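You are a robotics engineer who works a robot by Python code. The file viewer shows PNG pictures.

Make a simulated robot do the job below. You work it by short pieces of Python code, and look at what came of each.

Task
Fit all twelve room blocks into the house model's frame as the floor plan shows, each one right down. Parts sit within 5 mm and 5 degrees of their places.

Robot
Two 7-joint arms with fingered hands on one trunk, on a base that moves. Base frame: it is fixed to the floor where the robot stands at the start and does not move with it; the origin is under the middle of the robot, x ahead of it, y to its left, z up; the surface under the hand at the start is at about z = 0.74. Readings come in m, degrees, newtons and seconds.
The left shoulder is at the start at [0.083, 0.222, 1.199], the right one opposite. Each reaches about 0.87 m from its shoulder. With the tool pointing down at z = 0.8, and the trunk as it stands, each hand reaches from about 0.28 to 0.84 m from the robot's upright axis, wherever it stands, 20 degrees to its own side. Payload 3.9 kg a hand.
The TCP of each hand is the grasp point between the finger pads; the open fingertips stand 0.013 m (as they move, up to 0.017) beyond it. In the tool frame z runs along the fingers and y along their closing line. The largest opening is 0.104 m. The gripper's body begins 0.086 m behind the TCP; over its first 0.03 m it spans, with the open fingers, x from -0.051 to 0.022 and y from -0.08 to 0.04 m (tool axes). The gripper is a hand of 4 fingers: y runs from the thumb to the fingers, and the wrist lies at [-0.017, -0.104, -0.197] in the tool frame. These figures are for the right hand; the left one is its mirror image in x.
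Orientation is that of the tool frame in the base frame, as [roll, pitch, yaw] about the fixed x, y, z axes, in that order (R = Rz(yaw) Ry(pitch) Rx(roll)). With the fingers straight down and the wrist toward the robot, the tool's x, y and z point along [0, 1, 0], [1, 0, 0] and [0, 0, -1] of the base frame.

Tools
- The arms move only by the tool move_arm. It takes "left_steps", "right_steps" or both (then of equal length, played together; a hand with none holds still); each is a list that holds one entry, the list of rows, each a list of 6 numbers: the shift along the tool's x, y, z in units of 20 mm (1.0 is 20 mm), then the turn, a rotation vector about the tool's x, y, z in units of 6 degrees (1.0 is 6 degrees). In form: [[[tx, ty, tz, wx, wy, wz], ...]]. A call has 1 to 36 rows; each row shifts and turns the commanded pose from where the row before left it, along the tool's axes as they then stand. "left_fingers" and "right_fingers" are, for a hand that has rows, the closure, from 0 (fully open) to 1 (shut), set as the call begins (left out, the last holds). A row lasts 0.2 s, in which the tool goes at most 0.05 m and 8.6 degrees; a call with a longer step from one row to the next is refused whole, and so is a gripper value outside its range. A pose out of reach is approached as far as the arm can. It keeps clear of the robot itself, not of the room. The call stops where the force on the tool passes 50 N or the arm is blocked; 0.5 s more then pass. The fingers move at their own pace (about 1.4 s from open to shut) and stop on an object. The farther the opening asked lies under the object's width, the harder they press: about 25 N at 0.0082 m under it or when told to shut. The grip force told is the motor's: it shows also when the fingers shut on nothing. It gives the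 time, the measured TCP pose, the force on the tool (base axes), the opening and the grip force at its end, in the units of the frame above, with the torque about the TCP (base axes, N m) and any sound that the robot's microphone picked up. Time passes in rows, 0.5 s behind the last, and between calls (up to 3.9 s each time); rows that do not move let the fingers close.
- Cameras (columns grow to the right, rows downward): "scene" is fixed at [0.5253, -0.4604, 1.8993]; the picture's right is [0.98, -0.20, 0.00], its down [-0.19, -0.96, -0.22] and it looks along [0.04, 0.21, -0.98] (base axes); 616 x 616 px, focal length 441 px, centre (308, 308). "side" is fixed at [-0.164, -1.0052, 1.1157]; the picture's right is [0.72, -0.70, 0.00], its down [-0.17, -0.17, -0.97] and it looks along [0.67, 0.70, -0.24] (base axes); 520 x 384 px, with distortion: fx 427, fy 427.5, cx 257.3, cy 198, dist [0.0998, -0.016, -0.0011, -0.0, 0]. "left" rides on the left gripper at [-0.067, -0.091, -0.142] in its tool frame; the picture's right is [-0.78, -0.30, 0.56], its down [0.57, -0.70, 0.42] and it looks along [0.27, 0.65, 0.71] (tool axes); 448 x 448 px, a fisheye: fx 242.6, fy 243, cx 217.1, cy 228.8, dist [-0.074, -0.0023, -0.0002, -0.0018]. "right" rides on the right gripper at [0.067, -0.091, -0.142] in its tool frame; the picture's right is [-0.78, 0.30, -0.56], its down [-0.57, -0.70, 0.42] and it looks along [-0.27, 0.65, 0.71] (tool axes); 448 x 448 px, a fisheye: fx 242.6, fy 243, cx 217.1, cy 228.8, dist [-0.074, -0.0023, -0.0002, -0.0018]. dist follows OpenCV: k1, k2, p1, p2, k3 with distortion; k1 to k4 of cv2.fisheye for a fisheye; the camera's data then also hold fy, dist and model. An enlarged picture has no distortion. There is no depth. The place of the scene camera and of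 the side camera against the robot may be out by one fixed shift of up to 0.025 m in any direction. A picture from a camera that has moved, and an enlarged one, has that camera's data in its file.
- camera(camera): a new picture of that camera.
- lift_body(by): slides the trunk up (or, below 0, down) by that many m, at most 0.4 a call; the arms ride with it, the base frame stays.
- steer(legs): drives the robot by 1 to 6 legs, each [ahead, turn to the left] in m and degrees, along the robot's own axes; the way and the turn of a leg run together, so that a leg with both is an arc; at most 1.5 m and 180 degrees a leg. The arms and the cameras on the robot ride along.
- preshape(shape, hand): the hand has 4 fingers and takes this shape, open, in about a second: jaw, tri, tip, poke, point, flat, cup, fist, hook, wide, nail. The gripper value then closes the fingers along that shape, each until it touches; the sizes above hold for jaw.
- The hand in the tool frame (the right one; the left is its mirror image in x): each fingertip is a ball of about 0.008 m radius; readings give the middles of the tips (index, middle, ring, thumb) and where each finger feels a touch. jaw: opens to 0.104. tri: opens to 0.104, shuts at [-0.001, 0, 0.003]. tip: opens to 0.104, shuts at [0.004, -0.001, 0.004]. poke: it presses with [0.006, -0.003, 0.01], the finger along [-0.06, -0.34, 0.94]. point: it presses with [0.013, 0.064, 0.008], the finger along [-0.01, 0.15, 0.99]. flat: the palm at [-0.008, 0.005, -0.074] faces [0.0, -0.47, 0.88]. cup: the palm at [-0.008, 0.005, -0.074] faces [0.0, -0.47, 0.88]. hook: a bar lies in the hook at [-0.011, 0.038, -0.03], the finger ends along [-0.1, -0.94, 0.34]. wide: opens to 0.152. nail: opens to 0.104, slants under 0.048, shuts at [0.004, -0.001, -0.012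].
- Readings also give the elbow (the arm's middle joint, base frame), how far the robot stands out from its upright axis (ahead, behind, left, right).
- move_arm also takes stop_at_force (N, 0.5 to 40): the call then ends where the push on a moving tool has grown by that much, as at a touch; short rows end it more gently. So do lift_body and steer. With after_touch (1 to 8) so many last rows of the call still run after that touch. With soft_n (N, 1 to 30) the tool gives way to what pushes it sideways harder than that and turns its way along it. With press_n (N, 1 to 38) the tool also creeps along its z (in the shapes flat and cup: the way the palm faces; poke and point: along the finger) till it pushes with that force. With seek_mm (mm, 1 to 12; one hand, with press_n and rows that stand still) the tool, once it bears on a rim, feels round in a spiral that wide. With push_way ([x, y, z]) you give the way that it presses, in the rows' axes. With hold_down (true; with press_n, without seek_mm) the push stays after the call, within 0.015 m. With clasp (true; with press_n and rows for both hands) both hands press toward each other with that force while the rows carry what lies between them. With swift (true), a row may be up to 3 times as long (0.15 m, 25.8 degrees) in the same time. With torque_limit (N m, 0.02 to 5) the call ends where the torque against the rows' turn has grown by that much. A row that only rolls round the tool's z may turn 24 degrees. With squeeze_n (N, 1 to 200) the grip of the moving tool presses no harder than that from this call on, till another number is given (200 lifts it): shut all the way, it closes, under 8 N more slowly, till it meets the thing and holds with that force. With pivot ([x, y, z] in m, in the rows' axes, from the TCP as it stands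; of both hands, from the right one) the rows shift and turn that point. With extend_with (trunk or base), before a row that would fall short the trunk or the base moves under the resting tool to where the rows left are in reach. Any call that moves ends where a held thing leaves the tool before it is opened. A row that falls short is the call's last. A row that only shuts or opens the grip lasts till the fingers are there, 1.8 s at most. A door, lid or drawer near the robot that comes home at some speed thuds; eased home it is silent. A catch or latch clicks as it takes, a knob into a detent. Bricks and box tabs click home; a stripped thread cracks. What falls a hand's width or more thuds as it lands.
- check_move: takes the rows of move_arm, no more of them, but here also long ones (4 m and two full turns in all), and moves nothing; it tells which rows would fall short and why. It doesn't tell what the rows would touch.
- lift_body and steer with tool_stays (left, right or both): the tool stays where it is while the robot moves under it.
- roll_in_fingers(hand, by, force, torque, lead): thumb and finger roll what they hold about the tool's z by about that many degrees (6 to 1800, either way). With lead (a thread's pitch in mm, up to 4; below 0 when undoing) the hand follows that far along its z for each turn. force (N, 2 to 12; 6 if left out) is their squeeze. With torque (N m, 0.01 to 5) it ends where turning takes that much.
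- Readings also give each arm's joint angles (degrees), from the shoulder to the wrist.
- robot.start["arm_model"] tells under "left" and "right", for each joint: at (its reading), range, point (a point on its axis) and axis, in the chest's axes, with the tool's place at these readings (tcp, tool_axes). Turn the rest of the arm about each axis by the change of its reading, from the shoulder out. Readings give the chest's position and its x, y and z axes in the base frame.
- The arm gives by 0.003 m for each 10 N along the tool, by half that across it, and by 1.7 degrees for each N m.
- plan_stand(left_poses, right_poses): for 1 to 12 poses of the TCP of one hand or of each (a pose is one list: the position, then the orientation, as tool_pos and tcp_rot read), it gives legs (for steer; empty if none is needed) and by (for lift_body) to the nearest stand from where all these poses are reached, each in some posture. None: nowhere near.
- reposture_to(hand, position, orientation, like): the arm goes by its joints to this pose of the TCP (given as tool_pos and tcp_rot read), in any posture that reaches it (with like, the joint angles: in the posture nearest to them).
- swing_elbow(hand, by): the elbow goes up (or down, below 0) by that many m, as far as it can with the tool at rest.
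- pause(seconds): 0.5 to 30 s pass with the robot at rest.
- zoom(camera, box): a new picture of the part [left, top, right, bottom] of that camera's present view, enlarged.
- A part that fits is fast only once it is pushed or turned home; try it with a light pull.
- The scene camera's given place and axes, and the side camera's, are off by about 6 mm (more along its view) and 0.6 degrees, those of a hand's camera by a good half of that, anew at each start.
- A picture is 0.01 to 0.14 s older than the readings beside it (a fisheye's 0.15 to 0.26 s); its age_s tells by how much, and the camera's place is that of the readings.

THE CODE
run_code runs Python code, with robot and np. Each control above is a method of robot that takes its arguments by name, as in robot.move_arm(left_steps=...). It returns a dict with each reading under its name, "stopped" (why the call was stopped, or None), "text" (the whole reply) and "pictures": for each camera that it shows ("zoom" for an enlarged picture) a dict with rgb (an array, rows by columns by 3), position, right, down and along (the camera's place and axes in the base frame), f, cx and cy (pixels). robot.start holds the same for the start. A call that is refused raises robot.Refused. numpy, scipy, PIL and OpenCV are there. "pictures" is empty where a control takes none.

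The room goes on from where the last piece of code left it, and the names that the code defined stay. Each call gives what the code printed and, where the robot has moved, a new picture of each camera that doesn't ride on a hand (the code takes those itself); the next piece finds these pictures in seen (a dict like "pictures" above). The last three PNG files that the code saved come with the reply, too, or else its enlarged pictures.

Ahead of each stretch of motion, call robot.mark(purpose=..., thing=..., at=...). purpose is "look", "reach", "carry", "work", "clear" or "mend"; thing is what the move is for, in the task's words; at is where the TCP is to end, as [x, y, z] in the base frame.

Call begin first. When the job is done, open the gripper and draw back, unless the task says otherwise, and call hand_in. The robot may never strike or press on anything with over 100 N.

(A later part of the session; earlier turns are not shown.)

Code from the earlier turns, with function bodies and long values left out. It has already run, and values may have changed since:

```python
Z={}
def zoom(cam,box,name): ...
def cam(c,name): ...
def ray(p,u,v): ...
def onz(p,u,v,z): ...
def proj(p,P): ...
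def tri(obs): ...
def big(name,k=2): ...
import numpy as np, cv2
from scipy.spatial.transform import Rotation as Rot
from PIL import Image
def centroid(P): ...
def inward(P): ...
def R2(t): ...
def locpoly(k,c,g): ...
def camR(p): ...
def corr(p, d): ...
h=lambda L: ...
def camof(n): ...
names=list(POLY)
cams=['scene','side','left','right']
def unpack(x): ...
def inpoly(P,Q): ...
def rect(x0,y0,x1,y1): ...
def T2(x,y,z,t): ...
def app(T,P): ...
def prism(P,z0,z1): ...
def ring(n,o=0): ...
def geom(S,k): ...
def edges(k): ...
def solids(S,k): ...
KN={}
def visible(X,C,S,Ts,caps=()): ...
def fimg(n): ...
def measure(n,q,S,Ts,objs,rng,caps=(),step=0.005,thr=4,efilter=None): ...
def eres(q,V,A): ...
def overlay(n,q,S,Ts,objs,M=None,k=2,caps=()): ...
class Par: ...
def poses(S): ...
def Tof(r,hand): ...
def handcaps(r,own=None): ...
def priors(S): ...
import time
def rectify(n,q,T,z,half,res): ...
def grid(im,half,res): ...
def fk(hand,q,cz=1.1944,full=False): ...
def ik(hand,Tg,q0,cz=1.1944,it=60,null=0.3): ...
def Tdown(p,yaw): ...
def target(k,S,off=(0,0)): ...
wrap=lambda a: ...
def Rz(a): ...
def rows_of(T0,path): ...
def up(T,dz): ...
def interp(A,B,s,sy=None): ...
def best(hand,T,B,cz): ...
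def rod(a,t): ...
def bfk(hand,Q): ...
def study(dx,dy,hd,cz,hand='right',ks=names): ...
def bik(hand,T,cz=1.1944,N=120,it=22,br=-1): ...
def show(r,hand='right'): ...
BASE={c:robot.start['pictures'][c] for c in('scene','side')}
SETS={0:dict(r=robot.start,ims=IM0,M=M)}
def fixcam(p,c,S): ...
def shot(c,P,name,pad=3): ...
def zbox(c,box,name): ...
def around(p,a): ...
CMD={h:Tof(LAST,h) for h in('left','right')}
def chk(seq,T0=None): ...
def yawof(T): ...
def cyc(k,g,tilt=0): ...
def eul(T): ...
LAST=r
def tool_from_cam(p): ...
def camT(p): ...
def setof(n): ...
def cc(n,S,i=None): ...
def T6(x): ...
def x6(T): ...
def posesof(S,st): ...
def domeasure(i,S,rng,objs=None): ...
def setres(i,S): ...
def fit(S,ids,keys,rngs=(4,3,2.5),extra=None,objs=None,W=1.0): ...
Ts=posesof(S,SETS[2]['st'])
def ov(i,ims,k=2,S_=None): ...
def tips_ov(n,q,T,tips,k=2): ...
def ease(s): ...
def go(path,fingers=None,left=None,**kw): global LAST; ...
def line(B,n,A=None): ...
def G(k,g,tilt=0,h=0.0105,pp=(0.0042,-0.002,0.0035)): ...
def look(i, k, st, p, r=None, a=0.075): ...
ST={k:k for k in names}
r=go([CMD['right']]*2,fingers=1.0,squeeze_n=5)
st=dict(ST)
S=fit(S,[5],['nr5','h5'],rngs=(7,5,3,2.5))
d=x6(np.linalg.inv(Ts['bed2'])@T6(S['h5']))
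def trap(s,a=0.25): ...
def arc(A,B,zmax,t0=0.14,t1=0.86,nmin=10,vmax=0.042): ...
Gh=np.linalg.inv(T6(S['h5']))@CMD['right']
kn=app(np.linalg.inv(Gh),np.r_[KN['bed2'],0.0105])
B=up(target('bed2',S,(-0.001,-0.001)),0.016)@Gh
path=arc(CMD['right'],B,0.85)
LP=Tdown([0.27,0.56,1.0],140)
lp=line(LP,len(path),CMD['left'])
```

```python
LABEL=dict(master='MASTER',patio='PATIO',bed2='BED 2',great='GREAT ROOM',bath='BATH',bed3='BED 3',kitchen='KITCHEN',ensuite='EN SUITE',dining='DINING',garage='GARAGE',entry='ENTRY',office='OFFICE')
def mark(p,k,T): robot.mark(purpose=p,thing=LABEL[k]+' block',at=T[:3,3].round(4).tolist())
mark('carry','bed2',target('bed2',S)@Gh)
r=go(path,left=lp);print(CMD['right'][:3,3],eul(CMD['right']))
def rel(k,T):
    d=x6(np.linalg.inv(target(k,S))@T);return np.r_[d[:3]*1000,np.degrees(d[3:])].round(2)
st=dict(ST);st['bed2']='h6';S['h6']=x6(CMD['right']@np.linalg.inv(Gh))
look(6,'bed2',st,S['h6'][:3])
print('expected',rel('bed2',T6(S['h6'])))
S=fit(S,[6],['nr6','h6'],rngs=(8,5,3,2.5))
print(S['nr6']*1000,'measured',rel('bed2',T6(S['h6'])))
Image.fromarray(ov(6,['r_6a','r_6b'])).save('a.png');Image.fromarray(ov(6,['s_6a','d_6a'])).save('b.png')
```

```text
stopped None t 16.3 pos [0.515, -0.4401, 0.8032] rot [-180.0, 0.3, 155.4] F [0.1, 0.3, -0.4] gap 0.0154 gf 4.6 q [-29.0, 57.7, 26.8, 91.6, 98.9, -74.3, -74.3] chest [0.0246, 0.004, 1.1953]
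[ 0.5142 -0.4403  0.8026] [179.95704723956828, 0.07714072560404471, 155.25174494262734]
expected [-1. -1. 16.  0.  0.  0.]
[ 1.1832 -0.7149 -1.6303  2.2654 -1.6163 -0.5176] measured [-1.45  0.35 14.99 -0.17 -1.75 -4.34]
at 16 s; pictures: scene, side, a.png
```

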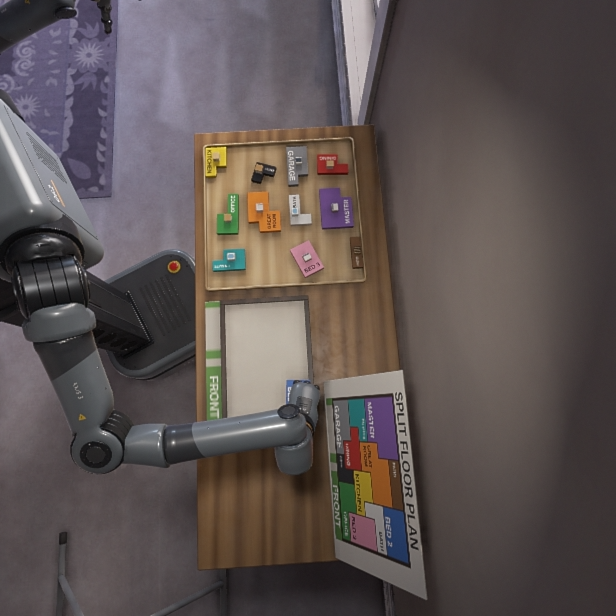

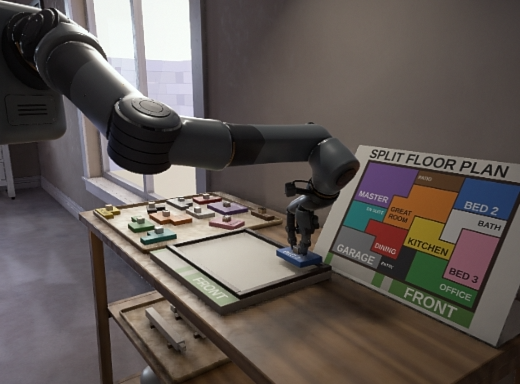

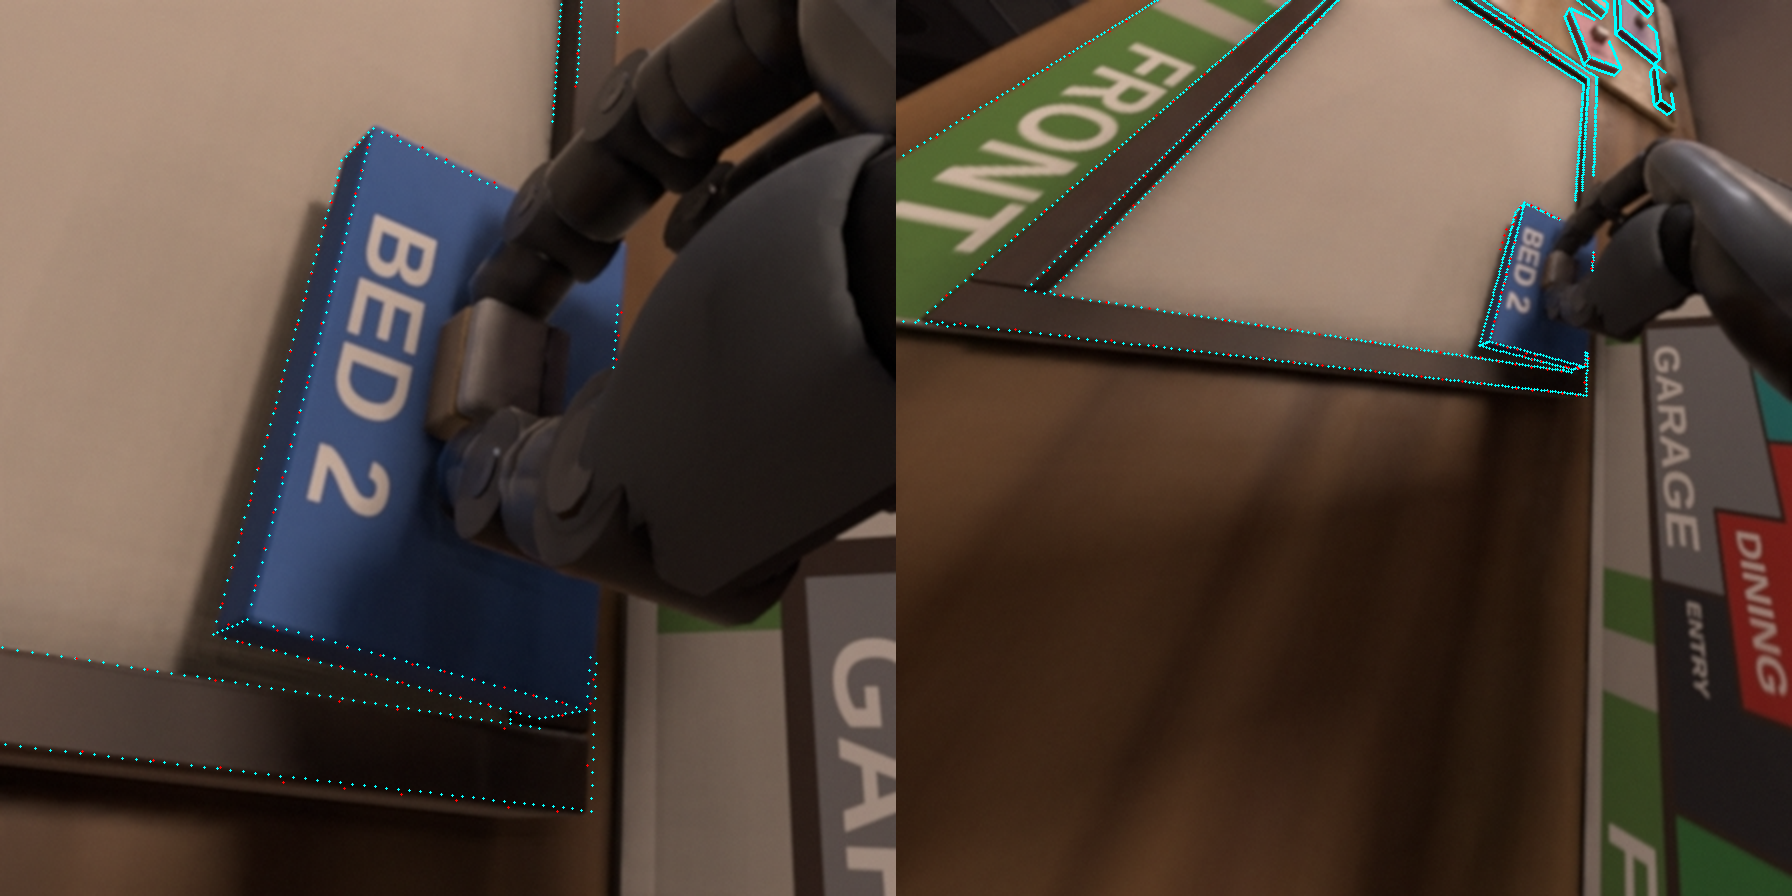

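```python
CNT=[0]
def save(im):
    CNT[0]+=1;Image.fromarray(im).save(f'v{CNT[0]}.png')
S=fit(S,[6],['nr6','h6'],rngs=(6,4,3,2.5,2))
print(S['nr6']*1000,'measured',rel('bed2',T6(S['h6'])))
print(LAST['right_fingertips'],LAST.get('right_touch'))
def stats(i,S):
    s=SETS[i];Ts=posesof(S,s['st'])
    for n in s['ims']:
        q=cc(n,S,i);print(n,{k:(len(A),round(float(np.median(abs(eres(q,app(Ts[k],geom(S,k)),A)))),2)) for k,A in s['M'][n].items()})
stats(6,S)
save(ov(6,['s_6a','d_6a']));save(ov(6,['r_6a'],k=3))
```

```text
[ 1.1715 -0.7299 -1.6008  2.1369 -1.7038 -0.5487] measured [-1.45  0.34 15.   -0.17 -1.76 -4.35]
[[0.0079, 0.0161, 0.0038], [-0.0115, -0.0019, -0.0567], [-0.0302, -0.005, -0.0631], [0.0, -0.0161, 0.0028]] [[0.0074, 0.0084, 0.0035], None, None, [0.0019, -0.0095, 0.0033]]
s_6a {'frame': (25, 0.11), 'bed2': (8, 0.25)}
d_6a {'frame': (73, 0.32), 'bed2': (69, 0.19)}
r_6a {'frame': (26, 0.78), 'bed2': (64, 0.41)}
r_6b {'frame': (130, 0.42), 'bed2': (37, 0.18)}
at 16 s; pictures: v2.png
```

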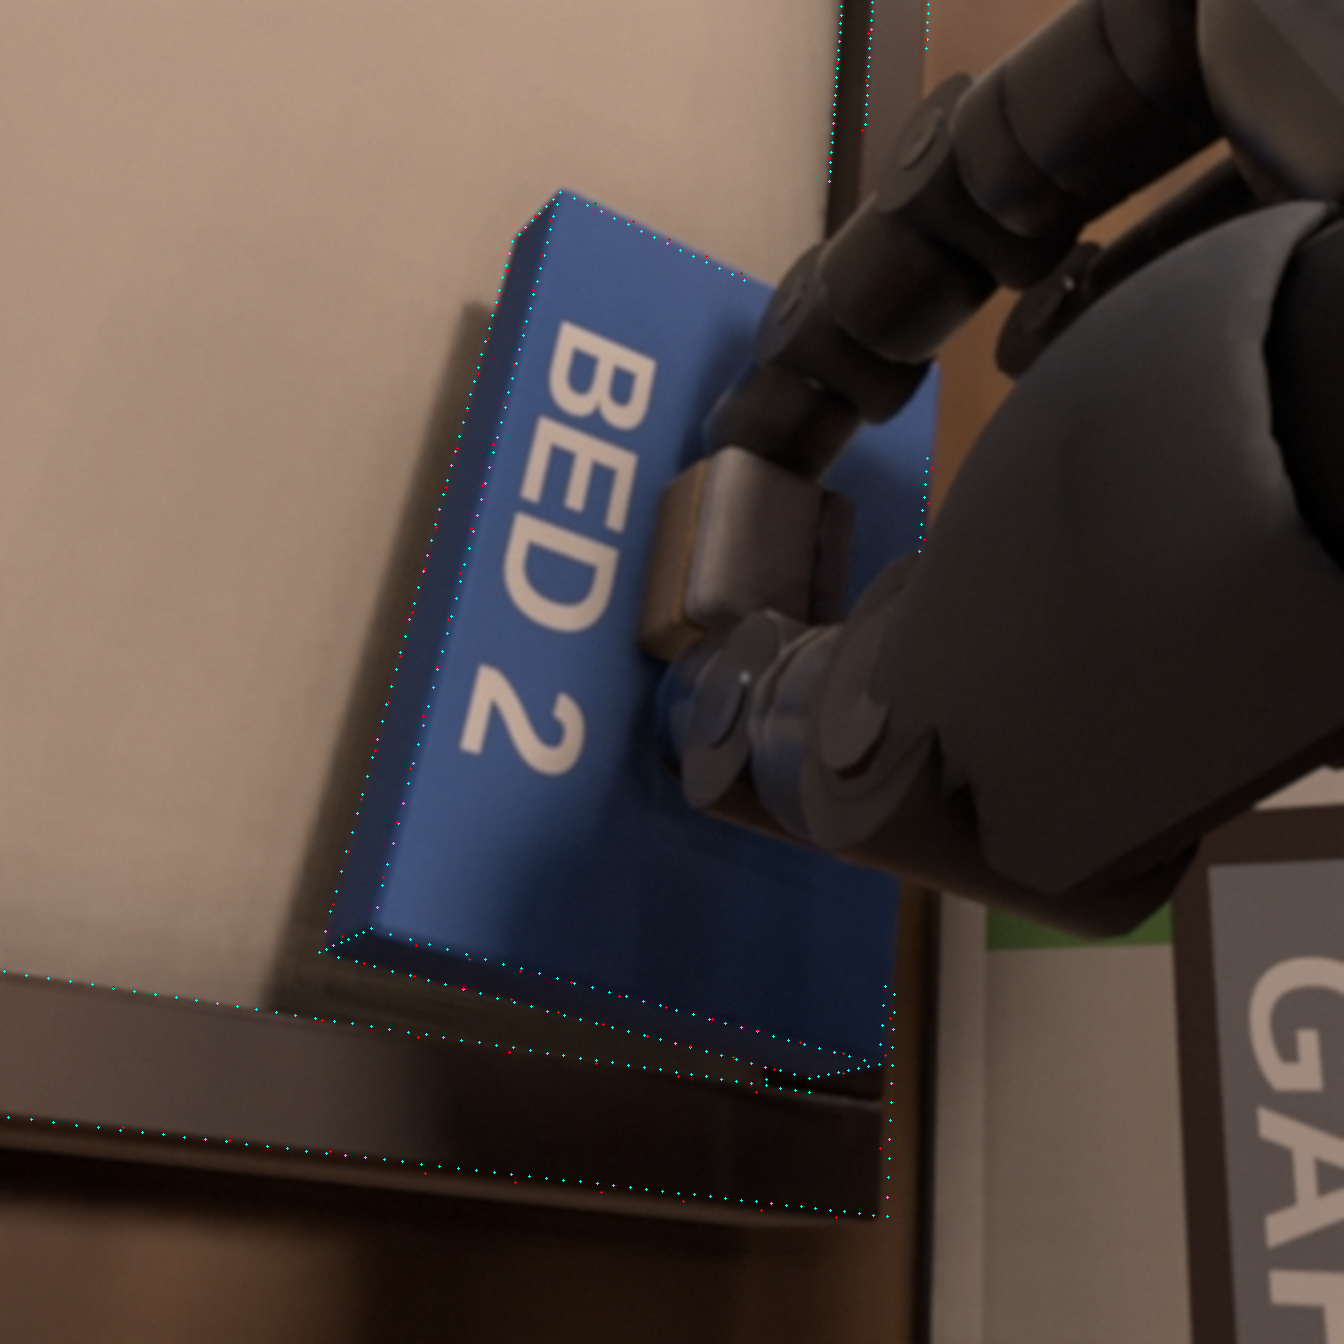

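```python
S['pp']=np.zeros(6)
def cc(n,S,i=None):
    c=camof(n);q=fixcam(Z[n],c,S);j={'scene':0,'side':2}.get(c,4)
    q['cx']=q['cx']+S['pp'][j]*1000;q['cy']=q['cy']+S['pp'][j+1]*1000
    if c in('left','right'):
        key='n%s%s'%(c[0],setof(n) if i is None else i)
        if key in S: q=corr(q,S[key])
    return q
# extra close views of the frame from this pose
SETS[6]['ims']+= [zbox('right',[40,200,170,330],'6c'),zbox('right',[150,100,260,230],'6d'),zbox('right',[110,290,240,400],'6e'),zbox('scene',[200,290,303,393],'6b'),zbox('scene',[230,290,333,393],'6c'),zbox('side',[190,265,277,329],'6b')]
t0=time.time()
ids=[0,1,2,3,6]
S=fit(S,ids,cams+['pp','sh','zt','blk','frame','fr','nr0','nr1','nr2','nr3','nr6','h6','nl0','nl1']+names,rngs=(3,2.5))
print(time.time()-t0,len(fit.sol.fun),fit.sol.fun.std())
for k,v in S.items(): print(k,v*1000 if k in('blk','fr','pp') or k[0]=='n' else v)
stats(6,S);print('measured',rel('bed2',T6(S['h6'])))
save(ov(6,['r_6a','r_6e']));save(ov(6,['r_6c','r_6d']));save(ov(6,['d_6a'],k=3))
```

```text
52.17334198951721 11483 0.38225337079017624
scene [-0.0026 -0.0042  0.0018 -0.0033  0.0033 -0.0021]
side [ 0.0048 -0.0015 -0.0029  0.0057 -0.0089 -0.0064]
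left [ 0.0014  0.0006  0.0051  0.0057 -0.0036 -0.0014]
right [ 0.0017  0.0005 -0.0051 -0.0017  0.0001  0.0011]
sh [ 0.0037 -0.0039  0.0116]
zt [0.7562]
blk [30.0642  0.725  13.5204]
master [0.7166 0.0536 1.4351]
patio [ 0.7469 -0.0833  1.4348]
bed2 [ 0.4988 -0.0501 -1.6535]
great [0.5138 0.0838 1.4346]
bath [0.61   0.0645 1.4346]
bed3 [ 0.6085 -0.0753  0.2946]
kitchen [ 0.4061  0.2704 -1.7195]
ensuite [ 0.4032 -0.0402  3.0069]
dining [0.7319 0.1905 2.9559]
garage [ 0.6359  0.2129 -1.7053]
entry [0.5349 0.2073 2.6798]
office [0.4193 0.0881 1.3986]
frame [ 0.4518 -0.3259  0.7576 -1.7063]
fr [302.2391 211.9414  11.6825   9.8088  40.4325]
nr0 [0.2821 0.1606 0.0963 0.3248 0.9222 0.6798]
nr1 [-0.9583  0.409   0.4838 -0.7112 -0.538  -0.1532]
nr2 [-0.711   0.3935  0.5184 -2.0486  1.6317 -0.536 ]
nl0 [-0.3172  0.5748  0.2121 -0.3703 -0.8946  0.8769]
nl1 [ 0.4645 -0.5156  0.3043  1.5554  0.1411 -1.1746]
nr3 [ 0.9591 -1.2036 -0.3153 -0.112  -0.0003  0.8733]
h4 [ 0.4996 -0.0491  0.7576 -0.0017 -0.0051 -1.5877]
nr4 [ 1.2518 -0.5207  0.1734  0.4567 -0.6522  0.1311]
h5 [ 0.4997 -0.0486  0.7574 -0.0015 -0.0003 -1.5758]
nr5 [ 1.3431 -0.6754  0.2573  0.0461 -0.0358 -0.0703]
h6 [ 0.5128 -0.4389  0.7864 -0.0025 -0.03   -1.7798]
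nr6 [ 0.5961  0.2882 -1.2964  2.201  -1.9991 -0.6395]
pp [ -6.994    3.0771   0.4526 -17.7275   0.1813   0.1533]
s_6a {'frame': (25, 0.15), 'bed2': (7, 0.26)}
d_6a {'frame': (72, 0.38), 'bed2': (69, 0.18)}
r_6a {'frame': (24, 0.54), 'bed2': (64, 0.29)}
r_6b {'frame': (126, 0.4), 'bed2': (39, 0.32)}
r_6c {'frame': (22, 0.36), 'bed2': (24, 0.24)}
r_6d {'frame': (76, 0.27), 'master': (42, 0.33), 'patio': (9, 0.76), 'bed2': (5, 2.28), 'bed3': (55, 0.37)}
r_6e {'frame': (22, 0.71), 'bed2': (30, 0.26)}
s_6b {'frame': (155, 0.39), 'bed2': (5, 0.22)}
s_6c {'frame': (118, 0.18), 'bed2': (7, 0.16)}
d_6b {'frame': (79, 0.38)}
measured [-1.51  0.55 15.02 -0.14 -1.72 -4.21]
at 16 s; pictures: v3.png, v4.png, v5.png
```

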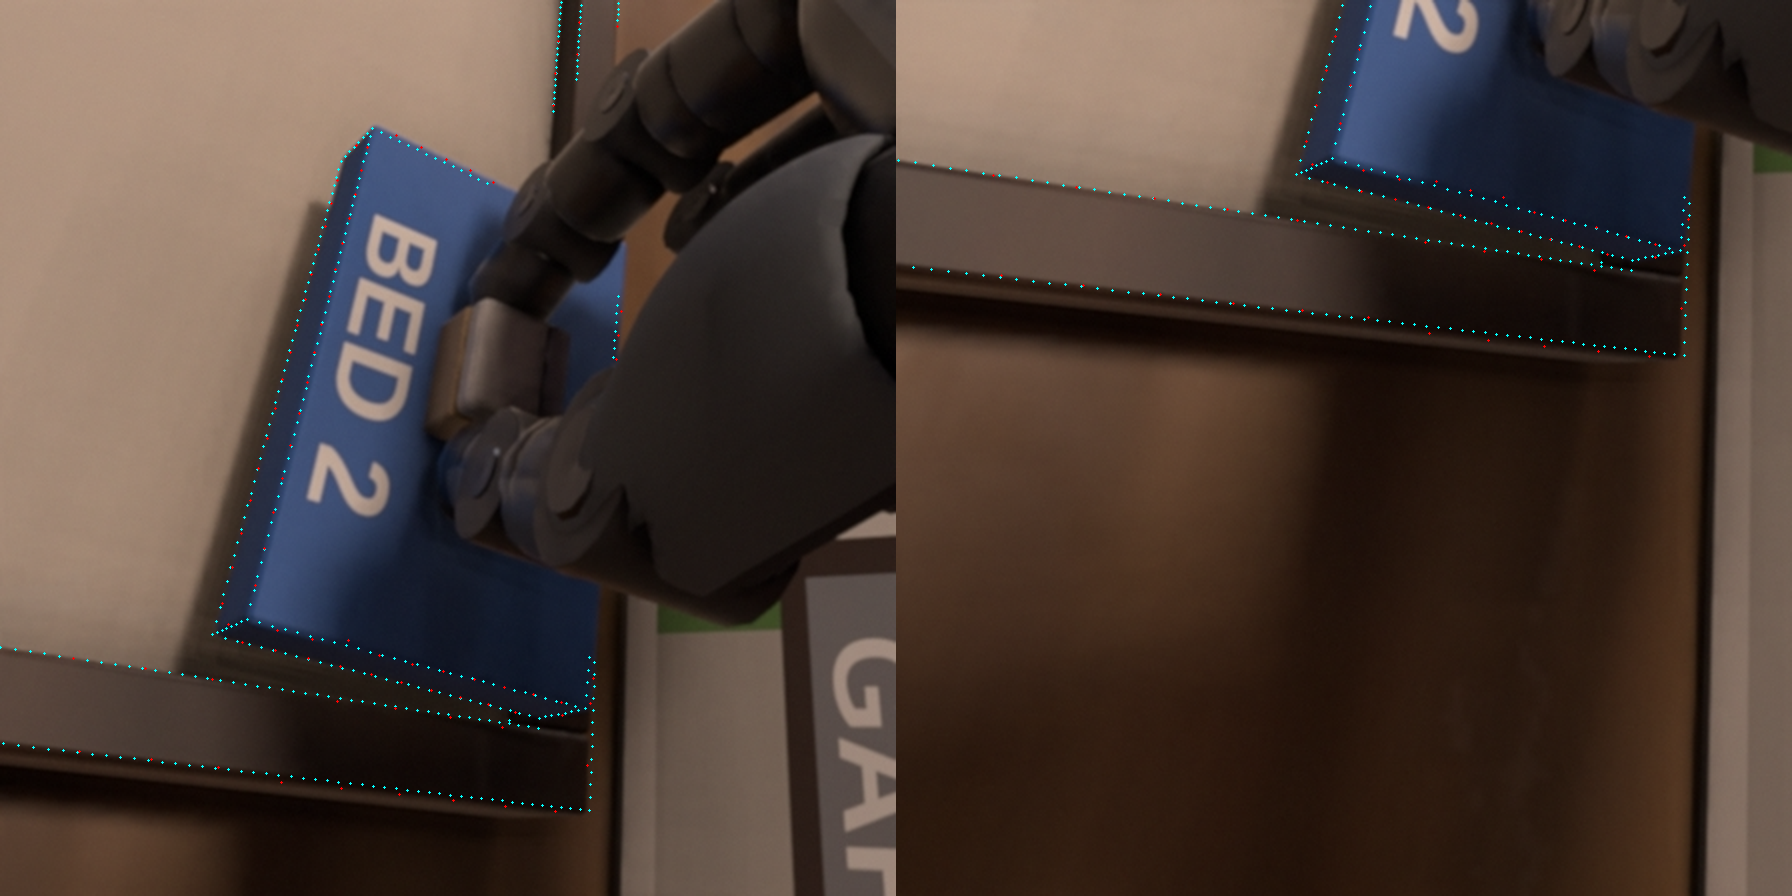

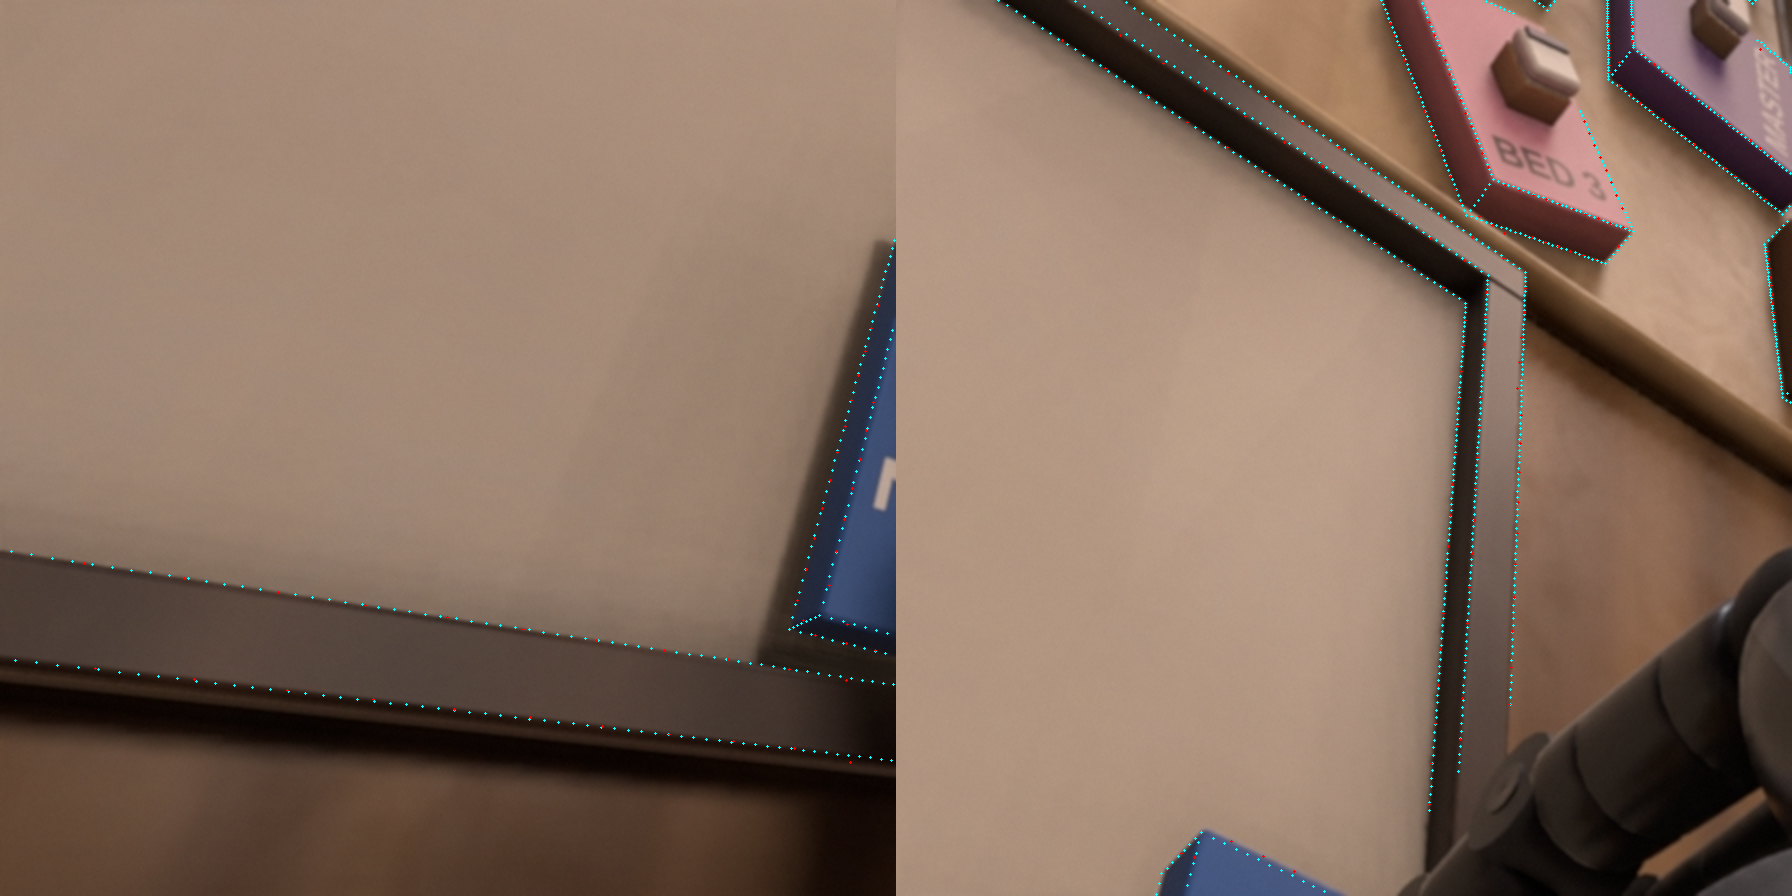

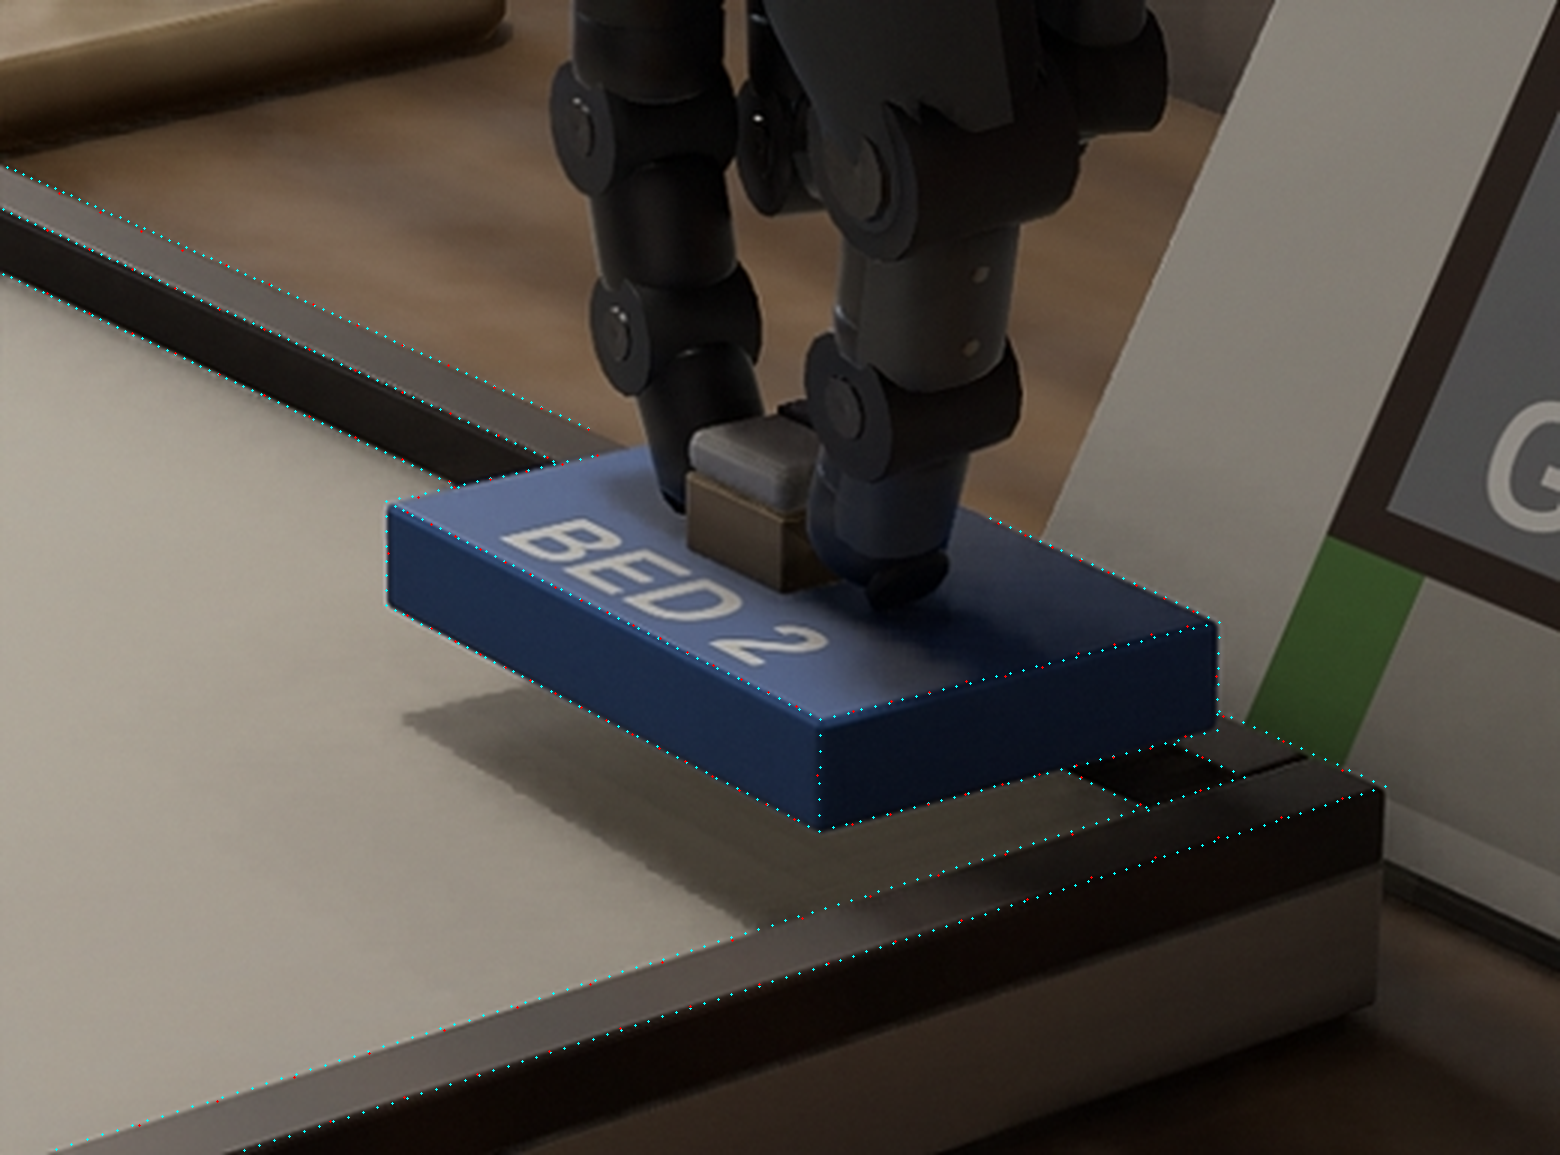

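```python
S['pp']=np.array([0,0,0,0,0.00017,0.00015])
S['scene']=np.array([-0.0031,-0.0041,0.002,-0.0038,0.0055,-0.0018]);S['side']=np.array([0.0051,-0.0019,-0.0024,-0.0013,-0.009,-0.0063]);S['sh']=np.array([0.0048,-0.0017,0.0117])
S['zt']=np.array([0.7573]);S['frame']=np.array([0.4517,-0.3256,0.7588,-1.7065])
ex=lambda S:np.array([(S['blk'][0]-0.03)/0.000003,(S['zt'][0]-0.7580)/0.0003])
S=fit(S,ids,cams+['sh','zt','blk','frame','fr','nr0','nr1','nr2','nr3','nr6','h6','nl0','nl1']+names,rngs=(4,2.5),extra=ex)
print(fit.sol.fun.std())
for k in cams+['sh','zt','blk','frame','fr','nr0','nr1','nr2','nr3','nr6']: v=S[k];print(k,v*1000 if k in('blk','fr','pp') or k[0]=='n' else v)
print('measured',rel('bed2',T6(S['h6'])))
```

```text
0.3853609506588561
scene [-0.0025 -0.0045  0.0019 -0.0041  0.0047 -0.0017]
side [ 0.0048 -0.0016 -0.003  -0.0014 -0.009  -0.0063]
left [ 0.0013  0.0001  0.004   0.0062 -0.0037 -0.0015]
right [ 0.0023 -0.0002 -0.0061 -0.0019  0.0001  0.0011]
sh [ 0.0051 -0.002   0.0126]
zt [0.758]
blk [30.0001  0.7077 13.504 ]
frame [ 0.4516 -0.3257  0.7593 -1.7065]
fr [301.81   211.6463  11.6823   9.7977  40.3793]
nr0 [0.1583 0.173  0.2028 0.4022 0.9092 0.5813]
nr1 [-1.0547  0.6237  0.5496 -0.7049 -0.4324 -0.2589]
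nr2 [-0.62    0.3995  0.2397 -2.2961  1.447  -0.3707]
nr3 [ 1.0394 -1.1174 -0.427  -0.1445  0.184   0.8251]
nr6 [ 0.7071 -0.0975 -1.1839  2.3468 -2.0874 -0.5407]
measured [-1.45  0.64 14.94 -0.15 -1.71 -4.2 ]
at 16 s; pictures: none, as the robot has not moved
```

```python
def bpose(k,u,v,z,yaw=0): return target(k,S)@T2(u/1000,v/1000,z/1000,np.radians(yaw))
def blend(A,B,s):
    T=np.eye(4);T[:3,:3]=A[:3,:3]@Rot.from_rotvec(Rot.from_matrix(A[:3,:3].T@B[:3,:3]).as_rotvec()*s).as_matrix();T[:3,3]=A[:3,3]+(B[:3,3]-A[:3,3])*s;return T
Gh=np.linalg.inv(T6(S['h6']))@CMD['right']
k='bed2'
P1=bpose(k,-1.2,-1.2,13.5)@Gh
path=[blend(CMD['right'],P1,0.55),P1]+[bpose(k,*a)@Gh for a in[(-1.2,-1.2,11),(-1.2,-1.2,7),(-1,-1,4),(0,0,2),(1,1,1),(1.1,1.1,0),(1.1,1.1,-0.6)]]
r=go(path,stop_at_force=4)
st=dict(ST);st['bed2']='h7';S['h7']=x6(CMD['right']@np.linalg.inv(Gh))
def look(i,k,st,p,r=None,a=0.075):
    P=around(p,a)
    ims=[shot('scene',P,f'{i}a'),shot('side',around(p,a*0.8),f'{i}a'),zbox('right',[120,195,280,355],f'{i}a'),zbox('right',[40,200,170,330],f'{i}c'),zbox('right',[130,110,260,240],f'{i}d'),zbox('right',[110,290,240,400],f'{i}e')]
    SETS[i]=dict(r=r or LAST,ims=ims,st=dict(st));S[f'nr{i}']=np.zeros(6)
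    return ims
look(7,k,st,S['h7'][:3])
S=fit(S,[7],['nr7','h7'],rngs=(6,4,3,2.5))
print(S['nr7']*1000,'measured',rel(k,T6(S['h7'])));stats(7,S)
save(ov(7,['r_7a','d_7a']))
```

```text
stopped None t 18.2 pos [0.5149, -0.4421, 0.7872] rot [178.5, -0.1, 159.2] F [-0.6, 1.5, 0.1] gap 0.0153 gf 5.2 q [-25.3, 57.3, 24.6, 86.2, 100.3, -77.2, -80.8] chest [0.0244, 0.0043, 1.1953]
[ 0.0077  1.2739  0.96    0.1642 -0.4503 -0.8597] measured [ 1.57  0.66 -0.18 -0.61  0.27  0.1 ]
s_7a {'frame': (25, 0.13), 'bed2': (9, 1.59)}
d_7a {'frame': (79, 0.27), 'bed2': (52, 0.29)}
r_7a {'frame': (21, 0.63), 'bed2': (52, 0.3)}
r_7c {'frame': (22, 0.44), 'bed2': (20, 0.13)}
r_7d {'frame': (65, 0.59), 'master': (9, 0.22), 'bed2': (11, 0.72), 'bed3': (51, 0.29)}
r_7e {'frame': (25, 0.62), 'bed2': (18, 0.25)}
at 18 s; pictures: scene, side, v6.png
```

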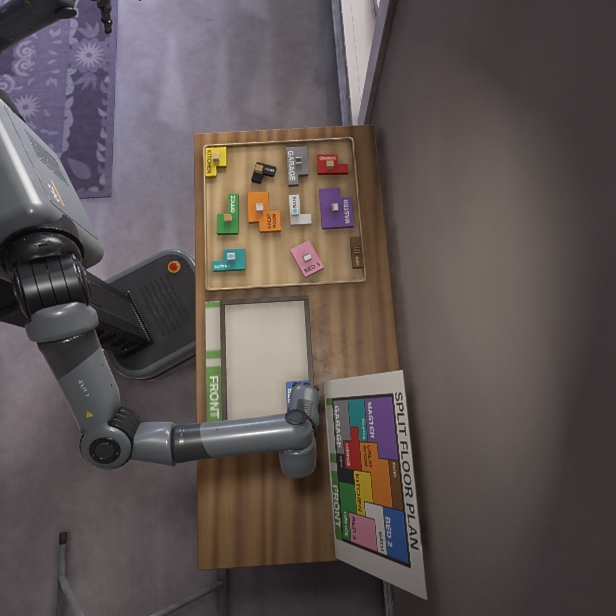

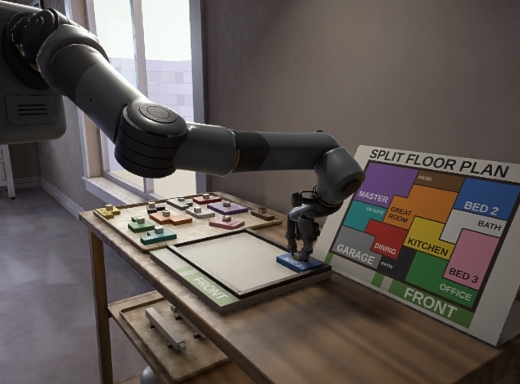

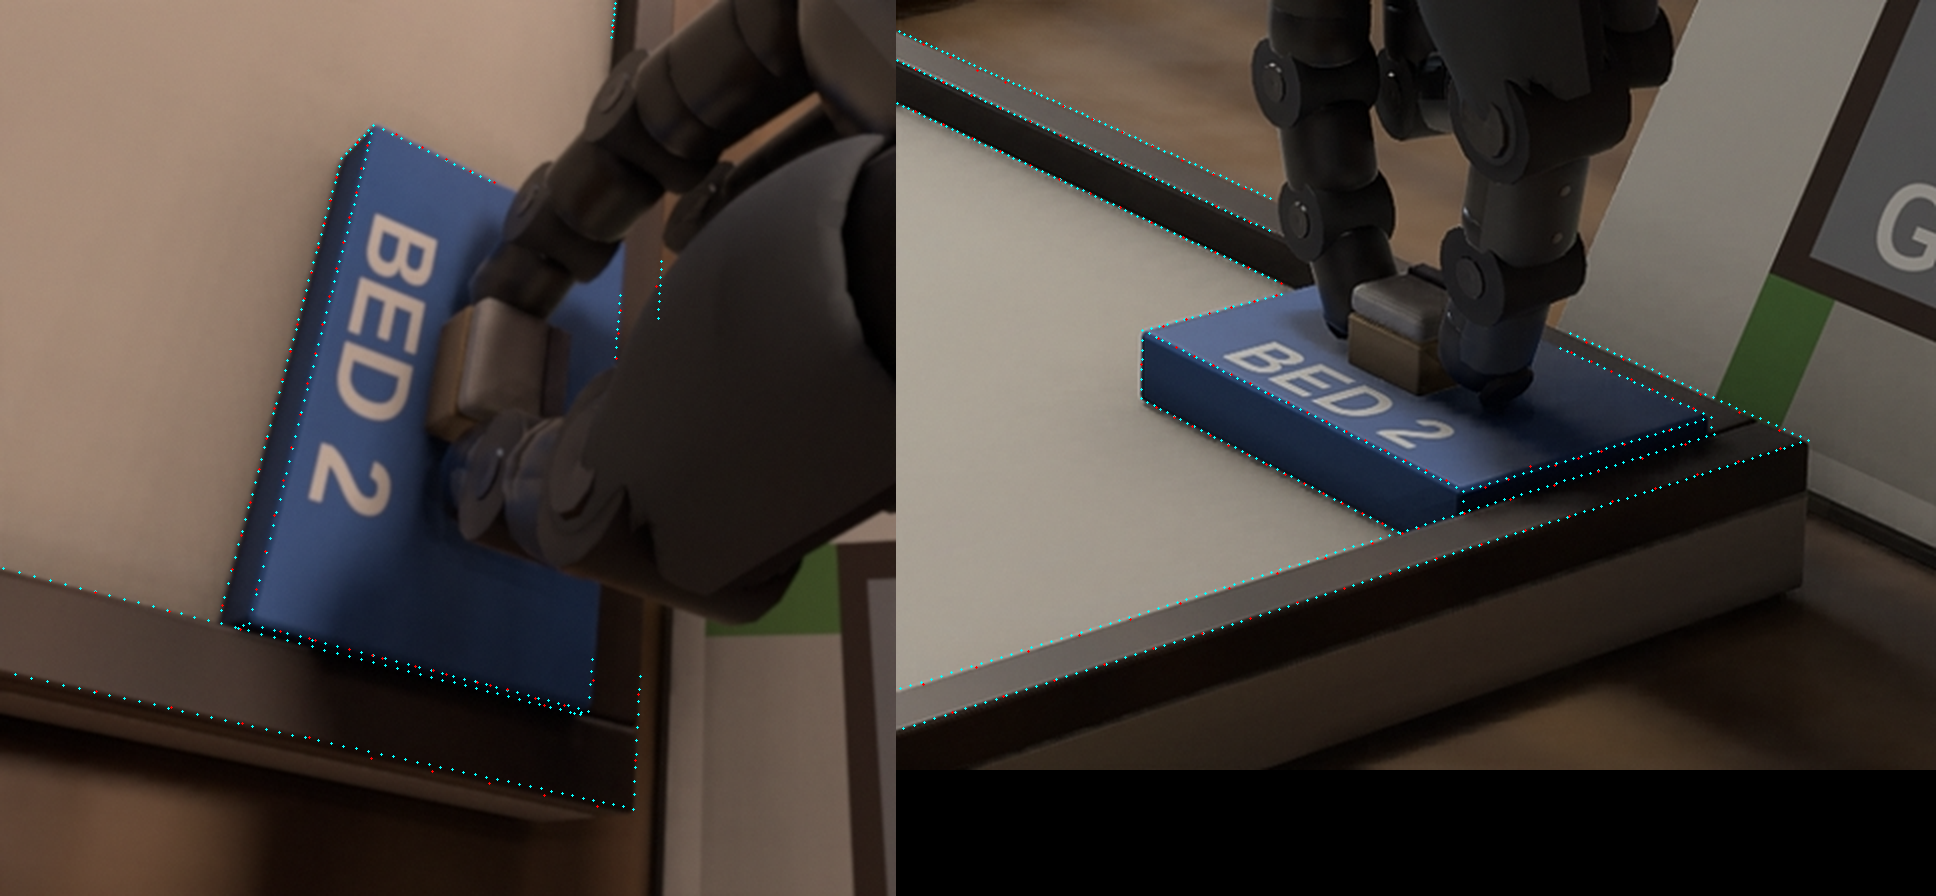

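```python
print('knob in tool',app(np.linalg.inv(Gh),np.r_[KN['bed2'],0.0105]))
SK=13.2
def G(k,g,tilt=0,h=0.0105,pp=(0.004,-0.0005,0.0035)):
    R=Rot.from_euler('xyz',[180,0,90*g],degrees=True).as_matrix()@Rz(0)@Rot.from_euler('y',tilt,degrees=True).as_matrix()@Rz(SK)
    T=np.eye(4);T[:3,:3]=R;T[:3,3]=np.r_[KN[k],h]-R@np.array(pp);return T
def yawof(T): return wrap(np.degrees(np.arctan2(T[1,1],T[0,1]))-25)+115
Ts=posesof(S,ST)
def test(k,g,tilt=0):
    A=Ts[k]@G(k,g,tilt);B=target(k,S)@G(k,g,tilt);C=CMD['right']
    seq=[up(C,0.06),up(A,0.07),A,up(A,0.07),up(B,0.06),B,up(B,0.06)];path=[];cur=C;ix=[]
    for T in seq:
        n=max(1,int(np.ceil(abs(yawof(T)-yawof(cur))/25)),int(np.linalg.norm(T[:3,3]-cur[:3,3])/0.1))
        path+=[interp(cur,T,(i+1)/n) for i in range(n)];cur=T;ix.append(len(path))
    t=robot.check_move(right_steps=[rows_of(C,path)])['text'].split('\n')[0]
    print(k,g,tilt,round(yawof(A)),round(yawof(B)),ix,t[:190])
for k,g in[('master',0),('master',1),('patio',0),('patio',1),('garage',3),('office',0),('office',1),('office',2)]: test(k,g)
```

```text
knob in tool [0.0023 0.0012 0.004 ]
master 0 0 69 249 [1, 6, 7, 8, 16, 17, 18] every row is in reach
master 1 0 159 -21 [1, 6, 7, 8, 16, 17, 18] right hand would fall short: row 16, 17, 18 (row 16: joint 6, 7 at its end (1 is at the shoulder); short by 0.013 m and 7.0 degrees; another posture of the arm reaches the last pose; with ex
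patio 0 0 69 249 [1, 5, 6, 7, 15, 16, 17] every row is in reach
patio 1 0 159 -21 [1, 5, 6, 7, 15, 16, 17] every row is in reach
garage 3 0 159 159 [1, 7, 8, 9, 13, 14, 15] every row is in reach
office 0 0 67 249 [1, 6, 7, 8, 16, 17, 18] right hand would fall short: row 4, 5, 6, 10, 11, 12, 13, 14, 15, 16, 17, 18 (row 4: joint 4 at its end (1 is at the shoulder); short by 0.012 m and 3.0 degrees; another posture of the arm r
office 1 0 157 -21 [1, 6, 7, 8, 16, 17, 18] right hand would fall short: row 10, 11, 12, 13, 14, 15, 16, 17, 18 (row 10: the arm would meet the robot's body; short by 0.004 m and 1.0 degrees; another posture of the arm reaches the las
office 2 0 247 69 [1, 6, 7, 8, 16, 17, 18] right hand would fall short: row 12, 13, 14, 15, 16, 17, 18 (row 12: the arm would meet the robot's body; short by 0.041 m and 15.0 degrees; another posture of the arm reaches the last pose;
at 18 s; pictures: scene, side
```

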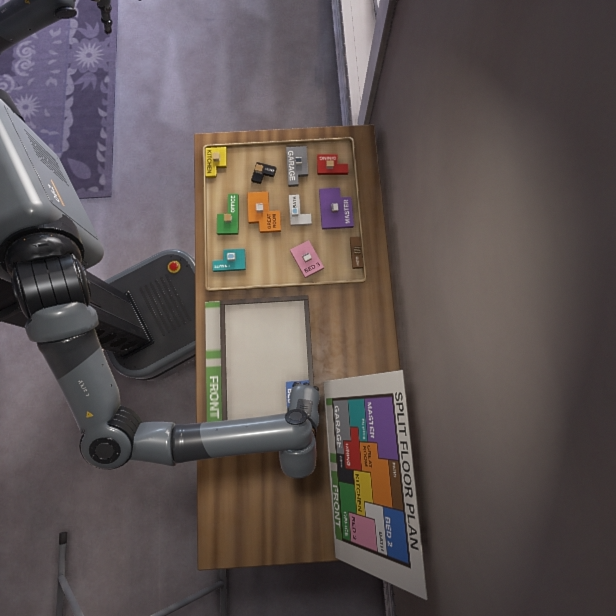

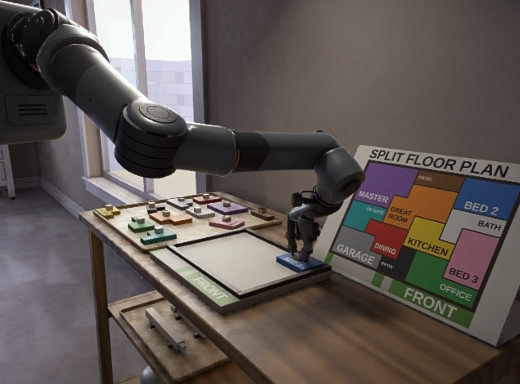

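```python
NID=[10]
def nid(): NID[0]+=1;return NID[0]
def release(k,Tb,op=0.69):
    C=CMD['right'];U=up(C,0.03);mark('clear',k,U)
    go([C]+[up(C,z) for z in(0.004,0.015,0.03)],fingers=op)
    d=x6(np.linalg.inv(T2(*S['frame']))@Tb);S[k+'@f']=np.array([d[0],d[1],d[5]]);ST[k]=k+'@f'
def placed():
    Ts=posesof(S,ST)
    for k in names:
        if ST[k].endswith('@f'): print('  ',k,rel(k,Ts[k])[[0,1,5]])
def arc(A,B,zmax,t0=0.14,t1=0.86,nmin=8,vmax=0.045,bulge=(0,0),ya=None):
    dy=abs(yawof(B)-yawof(A));a=ya or (0.3 if dy<130 else 0.13)
    for n in range(nmin,37):
        P=[]
        for i in range(1,n+1):
            t=i/n;s=(t-t0)/(t1-t0);sp=float(trap(s,0.35));T=interp(A,B,sp,float(trap(s,a)))
            T[:2,3]+=np.array(bulge)*np.sin(np.pi*sp)
            r0=max(2.1*t0,0.25);r1=max(2.1*(1-t1),0.25)
            T[2,3]=A[2,3]+(zmax-A[2,3])*ease(t/r0)+(B[2,3]-zmax)*ease((t-(1-r1))/r1);P.append(T)
        R=np.array(rows_of(A,P))
        if np.linalg.norm(R[:,:3],axis=1).max()*0.02<vmax and np.linalg.norm(R[:,3:],axis=1).max()*6<8.5: return P
    raise Exception('too long')
def okpath(path):
    t=robot.check_move(right_steps=[rows_of(CMD['right'],path)])['text'].split('\n')[0]
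    if 'every row' not in t: print(t);return False
    return True
def reach(k,g,tilt=0,zmax=0.84,**kw):
    global S
    Ts=posesof(S,ST);A=Ts[k]@G(k,g,tilt);path=arc(CMD['right'],A,zmax,t0=0.0,t1=0.82,**kw)
    assert okpath(path)
    mark('reach',k,A);go(path,fingers=0.66);print(len(path),'cmd',A[:3,3])
    i=nid();look(i,k,ST,Ts[k][:3,3]);S=fit(S,[i],[f'nr{i}'],rngs=(6,4,2.5))
    e=np.linalg.inv(A)@tool_seen(i);print('tool error (tool axes, mm/deg)',x6(e)[:3]*1000,np.degrees(x6(e)[3:]))
    return i
# hand-eye from the sets so far
XS=[np.linalg.inv(Tof(SETS[i]['r'],'right'))@camT(cc([n for n in SETS[i]['ims'] if n[0]=='r'][0],S,i)) for i in(0,1,2,3,6,7)]
HE=np.eye(4);HE[:3,3]=np.mean([X[:3,3] for X in XS],0);HE[:3,:3]=Rot.from_matrix([X[:3,:3] for X in XS]).mean().as_matrix()
print(np.array([X[:3,3]-HE[:3,3] for X in XS])*1000)
def tool_seen(i): return camT(cc([n for n in SETS[i]['ims'] if n[0]=='r'][0],S,i))@np.linalg.inv(HE)
release('bed2',T6(S['h7']))
i=nid();look(i,'bed2',ST,posesof(S,ST)['bed2'][:3,3]);S=fit(S,[i],[f'nr{i}','bed2@f']);placed()
i=reach('master',0)
save(ov(i,[f'r_{i}a',f'd_{i}a']))
```

```text
[[-0.5487  0.7981 -0.1962]
 [ 0.6096  1.8687  0.4176]
 [ 0.749  -1.9719  1.5675]
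 [ 1.1163 -0.241  -0.6047]
 [-0.7222  0.1292 -0.848 ]
 [-1.2039 -0.5831 -0.3362]]
stopped None t 20.3 pos [0.5136, -0.4425, 0.8173] rot [178.4, 0.0, 159.4] F [1.0, 0.2, -0.8] gap 0.0319 gf 0.0 q [-28.1, 59.2, 27.8, 89.4, 102.3, -78.2, -78.3] chest [0.0244, 0.0043, 1.1952]
   bed2 [1.55 0.67 0.03]
stopped None t 25.1 pos [0.713, 0.0474, 0.7723] rot [179.7, 0.1, 69.2] F [-0.5, 0.2, 3.2] gap 0.0337 gf 0.0 q [32.6, 13.6, -34.1, 68.6, -6.7, -78.3, 77.4] chest [0.0235, 0.0049, 1.1959]
23 cmd [0.7114 0.047  0.772 ]
tool error (tool axes, mm/deg) [ 1.4211 -0.5297 -1.6229] [-0.1373  0.0376 -0.2941]
at 25 s; pictures: scene, side, v7.png
```

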